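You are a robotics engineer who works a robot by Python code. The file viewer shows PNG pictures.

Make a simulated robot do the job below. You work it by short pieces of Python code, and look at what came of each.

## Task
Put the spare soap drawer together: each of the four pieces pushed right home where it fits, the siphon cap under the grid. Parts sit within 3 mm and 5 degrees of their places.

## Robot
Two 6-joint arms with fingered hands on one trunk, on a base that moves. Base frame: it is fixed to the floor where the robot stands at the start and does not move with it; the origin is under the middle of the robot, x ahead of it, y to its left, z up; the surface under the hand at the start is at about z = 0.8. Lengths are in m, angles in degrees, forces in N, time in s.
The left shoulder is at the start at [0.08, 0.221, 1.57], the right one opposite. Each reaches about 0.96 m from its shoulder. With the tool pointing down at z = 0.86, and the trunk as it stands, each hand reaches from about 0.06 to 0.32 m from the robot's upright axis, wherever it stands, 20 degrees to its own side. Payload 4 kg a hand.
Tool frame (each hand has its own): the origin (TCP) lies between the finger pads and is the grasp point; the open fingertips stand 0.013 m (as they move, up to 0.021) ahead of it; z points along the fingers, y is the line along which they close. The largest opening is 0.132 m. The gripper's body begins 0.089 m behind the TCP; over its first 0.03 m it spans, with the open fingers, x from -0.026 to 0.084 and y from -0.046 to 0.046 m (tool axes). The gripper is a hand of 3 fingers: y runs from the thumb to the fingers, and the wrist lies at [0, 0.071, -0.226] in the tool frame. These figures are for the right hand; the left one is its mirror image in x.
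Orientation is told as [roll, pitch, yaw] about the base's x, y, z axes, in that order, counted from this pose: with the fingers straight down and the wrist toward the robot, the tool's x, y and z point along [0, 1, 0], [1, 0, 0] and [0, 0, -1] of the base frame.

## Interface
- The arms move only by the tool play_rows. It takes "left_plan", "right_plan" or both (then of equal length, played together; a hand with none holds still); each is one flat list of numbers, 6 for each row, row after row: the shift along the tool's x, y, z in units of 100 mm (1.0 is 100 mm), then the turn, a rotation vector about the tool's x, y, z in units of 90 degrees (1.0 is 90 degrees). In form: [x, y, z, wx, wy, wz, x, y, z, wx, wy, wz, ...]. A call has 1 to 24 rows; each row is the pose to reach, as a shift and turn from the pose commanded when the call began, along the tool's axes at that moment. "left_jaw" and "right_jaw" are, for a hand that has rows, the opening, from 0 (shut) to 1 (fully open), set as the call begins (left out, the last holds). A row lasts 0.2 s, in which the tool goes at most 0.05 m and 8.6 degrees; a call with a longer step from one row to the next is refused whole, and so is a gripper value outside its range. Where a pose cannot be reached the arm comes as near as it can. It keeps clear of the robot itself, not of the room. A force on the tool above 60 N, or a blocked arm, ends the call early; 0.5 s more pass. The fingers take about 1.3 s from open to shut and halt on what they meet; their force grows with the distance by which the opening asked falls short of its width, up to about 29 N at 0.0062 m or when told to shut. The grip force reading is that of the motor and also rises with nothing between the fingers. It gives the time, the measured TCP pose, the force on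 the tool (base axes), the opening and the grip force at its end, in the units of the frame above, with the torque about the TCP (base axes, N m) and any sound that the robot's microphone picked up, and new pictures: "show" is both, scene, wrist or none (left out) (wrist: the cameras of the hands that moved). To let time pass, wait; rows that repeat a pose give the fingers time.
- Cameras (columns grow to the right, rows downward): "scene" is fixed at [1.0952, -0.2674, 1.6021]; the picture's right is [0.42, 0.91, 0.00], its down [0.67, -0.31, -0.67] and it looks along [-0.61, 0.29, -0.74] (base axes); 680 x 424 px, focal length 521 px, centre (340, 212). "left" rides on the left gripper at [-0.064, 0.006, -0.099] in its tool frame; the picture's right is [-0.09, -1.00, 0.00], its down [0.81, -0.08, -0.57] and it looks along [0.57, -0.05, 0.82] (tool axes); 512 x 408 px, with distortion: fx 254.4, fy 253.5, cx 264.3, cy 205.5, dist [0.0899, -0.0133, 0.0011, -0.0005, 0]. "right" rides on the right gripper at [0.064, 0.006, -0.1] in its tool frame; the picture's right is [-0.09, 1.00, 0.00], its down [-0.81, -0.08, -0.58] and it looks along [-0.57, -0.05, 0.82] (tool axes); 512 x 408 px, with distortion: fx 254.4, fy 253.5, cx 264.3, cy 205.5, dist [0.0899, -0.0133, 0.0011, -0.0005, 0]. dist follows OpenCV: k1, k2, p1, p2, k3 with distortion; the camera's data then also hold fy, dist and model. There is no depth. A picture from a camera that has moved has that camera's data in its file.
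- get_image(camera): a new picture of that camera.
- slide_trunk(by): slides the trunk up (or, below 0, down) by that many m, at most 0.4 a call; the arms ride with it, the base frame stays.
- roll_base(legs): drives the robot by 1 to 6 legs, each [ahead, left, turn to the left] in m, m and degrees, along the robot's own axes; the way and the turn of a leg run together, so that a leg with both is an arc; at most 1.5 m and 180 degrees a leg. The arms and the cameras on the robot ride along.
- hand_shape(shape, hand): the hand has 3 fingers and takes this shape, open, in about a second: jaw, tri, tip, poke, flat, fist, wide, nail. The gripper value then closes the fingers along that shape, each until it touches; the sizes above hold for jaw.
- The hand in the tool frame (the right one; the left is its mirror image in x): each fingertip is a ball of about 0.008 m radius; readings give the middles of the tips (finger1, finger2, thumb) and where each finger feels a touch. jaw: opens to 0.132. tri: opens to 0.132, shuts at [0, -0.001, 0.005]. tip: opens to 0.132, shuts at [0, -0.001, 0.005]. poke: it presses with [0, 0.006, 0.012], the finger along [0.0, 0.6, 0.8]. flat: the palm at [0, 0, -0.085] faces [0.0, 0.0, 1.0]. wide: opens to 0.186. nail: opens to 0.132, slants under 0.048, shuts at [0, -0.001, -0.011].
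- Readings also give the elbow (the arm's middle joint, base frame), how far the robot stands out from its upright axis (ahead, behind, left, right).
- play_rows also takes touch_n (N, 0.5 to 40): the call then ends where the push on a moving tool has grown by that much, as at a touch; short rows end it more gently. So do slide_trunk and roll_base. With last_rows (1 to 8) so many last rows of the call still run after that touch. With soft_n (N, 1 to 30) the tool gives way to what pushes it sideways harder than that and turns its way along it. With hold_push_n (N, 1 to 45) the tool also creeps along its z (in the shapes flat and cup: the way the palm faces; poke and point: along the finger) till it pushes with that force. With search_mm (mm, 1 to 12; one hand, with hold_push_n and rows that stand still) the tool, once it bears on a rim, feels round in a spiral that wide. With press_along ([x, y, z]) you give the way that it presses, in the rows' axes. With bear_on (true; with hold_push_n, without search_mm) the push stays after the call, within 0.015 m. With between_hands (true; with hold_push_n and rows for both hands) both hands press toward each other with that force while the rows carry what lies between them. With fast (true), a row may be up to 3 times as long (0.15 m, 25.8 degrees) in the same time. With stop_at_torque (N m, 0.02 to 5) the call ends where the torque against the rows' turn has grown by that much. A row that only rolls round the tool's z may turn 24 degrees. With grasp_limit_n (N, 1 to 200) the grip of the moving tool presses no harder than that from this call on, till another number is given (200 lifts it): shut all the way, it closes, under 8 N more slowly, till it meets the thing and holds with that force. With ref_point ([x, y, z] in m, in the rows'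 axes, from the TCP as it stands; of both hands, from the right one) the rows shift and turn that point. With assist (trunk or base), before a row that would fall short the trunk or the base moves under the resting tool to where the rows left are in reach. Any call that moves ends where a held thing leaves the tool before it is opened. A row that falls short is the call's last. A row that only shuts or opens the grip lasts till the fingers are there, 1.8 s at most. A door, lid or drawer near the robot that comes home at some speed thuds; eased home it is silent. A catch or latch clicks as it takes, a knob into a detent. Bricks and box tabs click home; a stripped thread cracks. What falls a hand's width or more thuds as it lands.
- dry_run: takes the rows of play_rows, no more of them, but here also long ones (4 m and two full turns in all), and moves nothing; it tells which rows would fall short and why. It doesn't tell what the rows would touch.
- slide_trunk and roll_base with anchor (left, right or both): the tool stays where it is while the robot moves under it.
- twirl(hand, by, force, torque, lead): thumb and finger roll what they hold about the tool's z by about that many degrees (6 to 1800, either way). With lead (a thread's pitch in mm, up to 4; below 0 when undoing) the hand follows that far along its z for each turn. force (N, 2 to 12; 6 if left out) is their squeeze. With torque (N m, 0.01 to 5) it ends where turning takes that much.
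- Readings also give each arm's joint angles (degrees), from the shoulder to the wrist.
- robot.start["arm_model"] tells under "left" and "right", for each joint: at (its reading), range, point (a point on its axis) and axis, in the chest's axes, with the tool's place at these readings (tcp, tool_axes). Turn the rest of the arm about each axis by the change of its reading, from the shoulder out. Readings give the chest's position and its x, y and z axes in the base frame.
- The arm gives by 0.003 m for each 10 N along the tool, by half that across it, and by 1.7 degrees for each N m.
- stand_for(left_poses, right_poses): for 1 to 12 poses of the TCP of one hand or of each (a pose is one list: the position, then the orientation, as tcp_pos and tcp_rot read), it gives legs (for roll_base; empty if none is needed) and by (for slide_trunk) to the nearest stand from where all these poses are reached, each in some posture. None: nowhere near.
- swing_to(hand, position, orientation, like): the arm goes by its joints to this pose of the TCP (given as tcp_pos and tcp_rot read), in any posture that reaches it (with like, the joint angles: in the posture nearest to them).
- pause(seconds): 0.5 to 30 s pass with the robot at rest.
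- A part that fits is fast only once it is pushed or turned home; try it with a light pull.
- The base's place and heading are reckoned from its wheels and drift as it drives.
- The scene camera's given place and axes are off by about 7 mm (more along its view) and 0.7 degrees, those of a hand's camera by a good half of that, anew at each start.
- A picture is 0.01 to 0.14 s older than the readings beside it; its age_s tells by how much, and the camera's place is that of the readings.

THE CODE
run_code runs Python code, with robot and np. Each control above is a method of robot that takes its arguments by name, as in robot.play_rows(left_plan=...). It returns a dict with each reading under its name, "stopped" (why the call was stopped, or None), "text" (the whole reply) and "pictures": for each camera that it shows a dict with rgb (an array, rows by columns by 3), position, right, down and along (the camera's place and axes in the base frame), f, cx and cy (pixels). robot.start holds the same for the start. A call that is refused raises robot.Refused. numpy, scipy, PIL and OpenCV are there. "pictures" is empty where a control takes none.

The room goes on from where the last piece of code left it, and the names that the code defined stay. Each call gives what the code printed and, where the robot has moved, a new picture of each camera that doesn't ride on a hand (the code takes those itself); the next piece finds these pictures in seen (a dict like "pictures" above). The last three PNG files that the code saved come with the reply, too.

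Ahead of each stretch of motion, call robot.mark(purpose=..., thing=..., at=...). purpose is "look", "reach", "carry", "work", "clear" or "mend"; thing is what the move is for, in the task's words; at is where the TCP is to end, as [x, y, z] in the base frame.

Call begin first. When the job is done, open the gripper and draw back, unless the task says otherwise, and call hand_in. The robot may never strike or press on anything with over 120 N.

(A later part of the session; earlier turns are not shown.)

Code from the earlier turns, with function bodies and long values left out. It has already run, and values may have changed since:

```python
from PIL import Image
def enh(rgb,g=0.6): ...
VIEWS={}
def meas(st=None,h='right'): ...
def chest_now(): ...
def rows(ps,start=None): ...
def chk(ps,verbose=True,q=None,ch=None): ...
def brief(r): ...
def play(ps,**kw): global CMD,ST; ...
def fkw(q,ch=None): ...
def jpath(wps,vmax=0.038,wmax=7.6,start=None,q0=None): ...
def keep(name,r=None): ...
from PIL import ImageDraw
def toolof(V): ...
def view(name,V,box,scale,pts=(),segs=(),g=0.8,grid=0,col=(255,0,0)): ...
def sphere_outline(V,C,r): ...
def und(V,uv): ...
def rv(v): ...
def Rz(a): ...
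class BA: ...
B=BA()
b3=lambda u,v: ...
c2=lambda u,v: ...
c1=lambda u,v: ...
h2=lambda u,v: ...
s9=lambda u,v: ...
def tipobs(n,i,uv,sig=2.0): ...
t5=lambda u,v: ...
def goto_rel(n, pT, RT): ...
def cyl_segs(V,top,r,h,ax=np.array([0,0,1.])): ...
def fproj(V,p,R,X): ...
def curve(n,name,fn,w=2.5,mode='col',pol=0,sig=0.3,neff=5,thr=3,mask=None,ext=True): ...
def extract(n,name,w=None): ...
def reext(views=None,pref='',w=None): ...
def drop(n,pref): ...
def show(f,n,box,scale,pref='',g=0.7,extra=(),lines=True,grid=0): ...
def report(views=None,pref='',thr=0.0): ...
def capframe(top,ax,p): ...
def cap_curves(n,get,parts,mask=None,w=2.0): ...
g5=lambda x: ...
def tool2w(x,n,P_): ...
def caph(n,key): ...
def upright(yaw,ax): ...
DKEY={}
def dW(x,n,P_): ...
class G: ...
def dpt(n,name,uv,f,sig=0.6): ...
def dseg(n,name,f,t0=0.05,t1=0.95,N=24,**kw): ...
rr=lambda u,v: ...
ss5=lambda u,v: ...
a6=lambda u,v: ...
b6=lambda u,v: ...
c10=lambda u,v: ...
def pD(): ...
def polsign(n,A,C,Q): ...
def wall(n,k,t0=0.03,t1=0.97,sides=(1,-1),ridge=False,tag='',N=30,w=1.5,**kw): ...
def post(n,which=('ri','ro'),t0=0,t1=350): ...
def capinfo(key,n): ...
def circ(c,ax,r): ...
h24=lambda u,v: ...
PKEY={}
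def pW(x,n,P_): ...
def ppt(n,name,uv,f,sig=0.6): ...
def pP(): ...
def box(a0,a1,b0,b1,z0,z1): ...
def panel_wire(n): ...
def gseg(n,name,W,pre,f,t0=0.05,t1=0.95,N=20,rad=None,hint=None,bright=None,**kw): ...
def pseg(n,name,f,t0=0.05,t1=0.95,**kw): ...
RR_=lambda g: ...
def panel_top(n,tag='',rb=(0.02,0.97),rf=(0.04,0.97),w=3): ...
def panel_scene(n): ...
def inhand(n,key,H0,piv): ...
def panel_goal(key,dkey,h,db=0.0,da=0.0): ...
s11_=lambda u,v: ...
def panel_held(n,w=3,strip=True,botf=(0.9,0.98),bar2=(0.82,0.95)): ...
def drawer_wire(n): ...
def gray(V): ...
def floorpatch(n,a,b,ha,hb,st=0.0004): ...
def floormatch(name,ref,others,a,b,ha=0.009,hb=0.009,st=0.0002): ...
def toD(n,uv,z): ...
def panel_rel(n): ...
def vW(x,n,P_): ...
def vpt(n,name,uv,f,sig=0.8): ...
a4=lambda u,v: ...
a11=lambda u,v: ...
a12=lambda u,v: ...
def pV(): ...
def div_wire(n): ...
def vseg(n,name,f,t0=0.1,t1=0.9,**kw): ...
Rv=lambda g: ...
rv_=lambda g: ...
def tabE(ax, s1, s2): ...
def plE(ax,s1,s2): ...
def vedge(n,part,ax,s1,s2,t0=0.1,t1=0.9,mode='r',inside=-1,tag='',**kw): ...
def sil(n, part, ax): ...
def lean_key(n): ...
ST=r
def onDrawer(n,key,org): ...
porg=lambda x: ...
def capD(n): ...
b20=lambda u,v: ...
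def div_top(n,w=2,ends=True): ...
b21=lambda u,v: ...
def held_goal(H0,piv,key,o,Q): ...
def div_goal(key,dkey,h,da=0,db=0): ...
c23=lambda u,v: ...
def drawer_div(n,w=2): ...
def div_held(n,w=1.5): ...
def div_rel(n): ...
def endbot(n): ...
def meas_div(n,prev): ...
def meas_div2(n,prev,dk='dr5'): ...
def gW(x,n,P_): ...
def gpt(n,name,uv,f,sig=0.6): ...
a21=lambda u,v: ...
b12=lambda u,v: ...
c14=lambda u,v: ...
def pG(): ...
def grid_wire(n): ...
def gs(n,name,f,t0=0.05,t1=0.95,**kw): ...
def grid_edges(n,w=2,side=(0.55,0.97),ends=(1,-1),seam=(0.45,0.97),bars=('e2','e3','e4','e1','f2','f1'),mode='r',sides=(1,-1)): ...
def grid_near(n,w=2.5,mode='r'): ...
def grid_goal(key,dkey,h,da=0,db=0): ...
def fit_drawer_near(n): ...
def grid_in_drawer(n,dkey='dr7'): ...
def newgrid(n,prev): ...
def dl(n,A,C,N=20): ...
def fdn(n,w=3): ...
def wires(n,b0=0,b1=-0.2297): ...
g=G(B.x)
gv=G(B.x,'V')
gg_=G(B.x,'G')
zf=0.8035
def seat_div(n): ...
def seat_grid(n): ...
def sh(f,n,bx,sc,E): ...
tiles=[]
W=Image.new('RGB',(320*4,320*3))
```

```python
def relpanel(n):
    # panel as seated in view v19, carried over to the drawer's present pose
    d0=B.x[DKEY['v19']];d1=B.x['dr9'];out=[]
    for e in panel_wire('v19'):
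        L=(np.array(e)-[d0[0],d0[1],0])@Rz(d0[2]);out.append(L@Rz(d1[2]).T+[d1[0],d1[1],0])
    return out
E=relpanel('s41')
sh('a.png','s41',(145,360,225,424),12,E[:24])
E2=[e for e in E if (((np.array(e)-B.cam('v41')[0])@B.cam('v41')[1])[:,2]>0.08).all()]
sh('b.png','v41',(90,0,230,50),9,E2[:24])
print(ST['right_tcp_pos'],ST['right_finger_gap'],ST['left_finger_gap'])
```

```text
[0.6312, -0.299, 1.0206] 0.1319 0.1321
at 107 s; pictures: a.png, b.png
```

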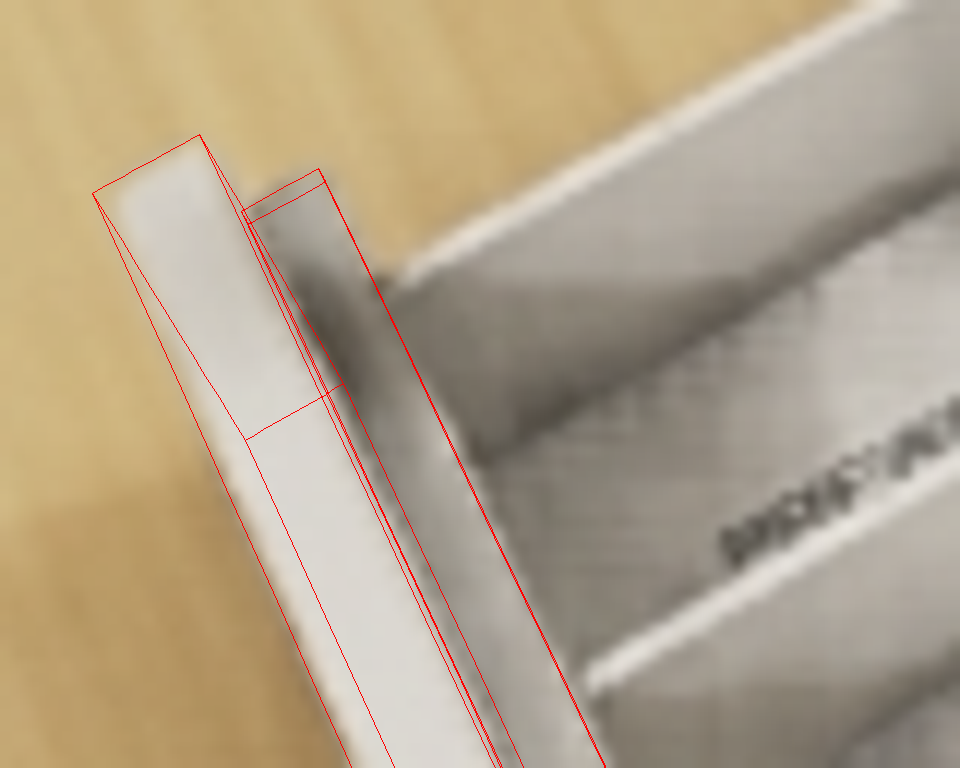

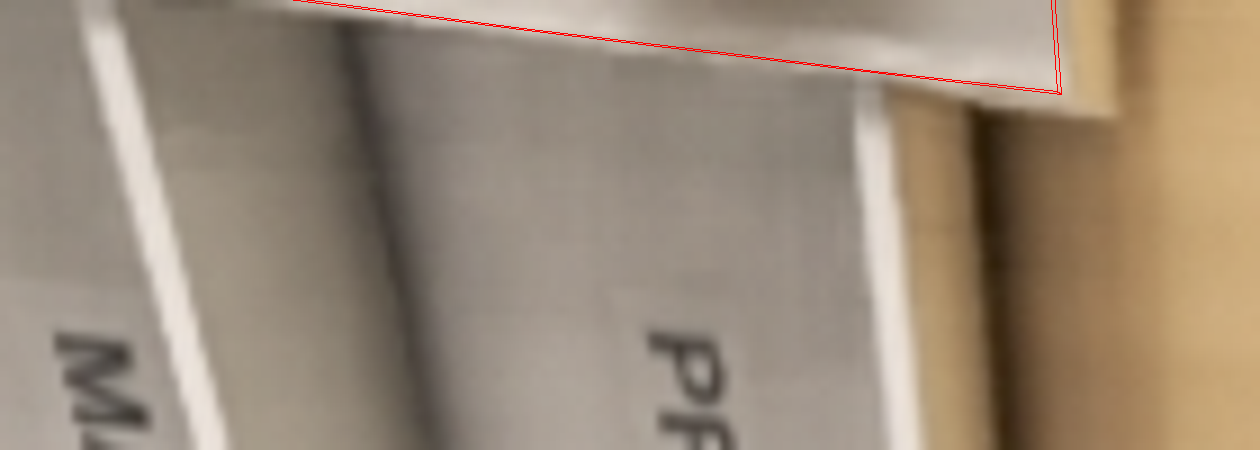

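Request:
hand_in()

```text
Handed in.
```

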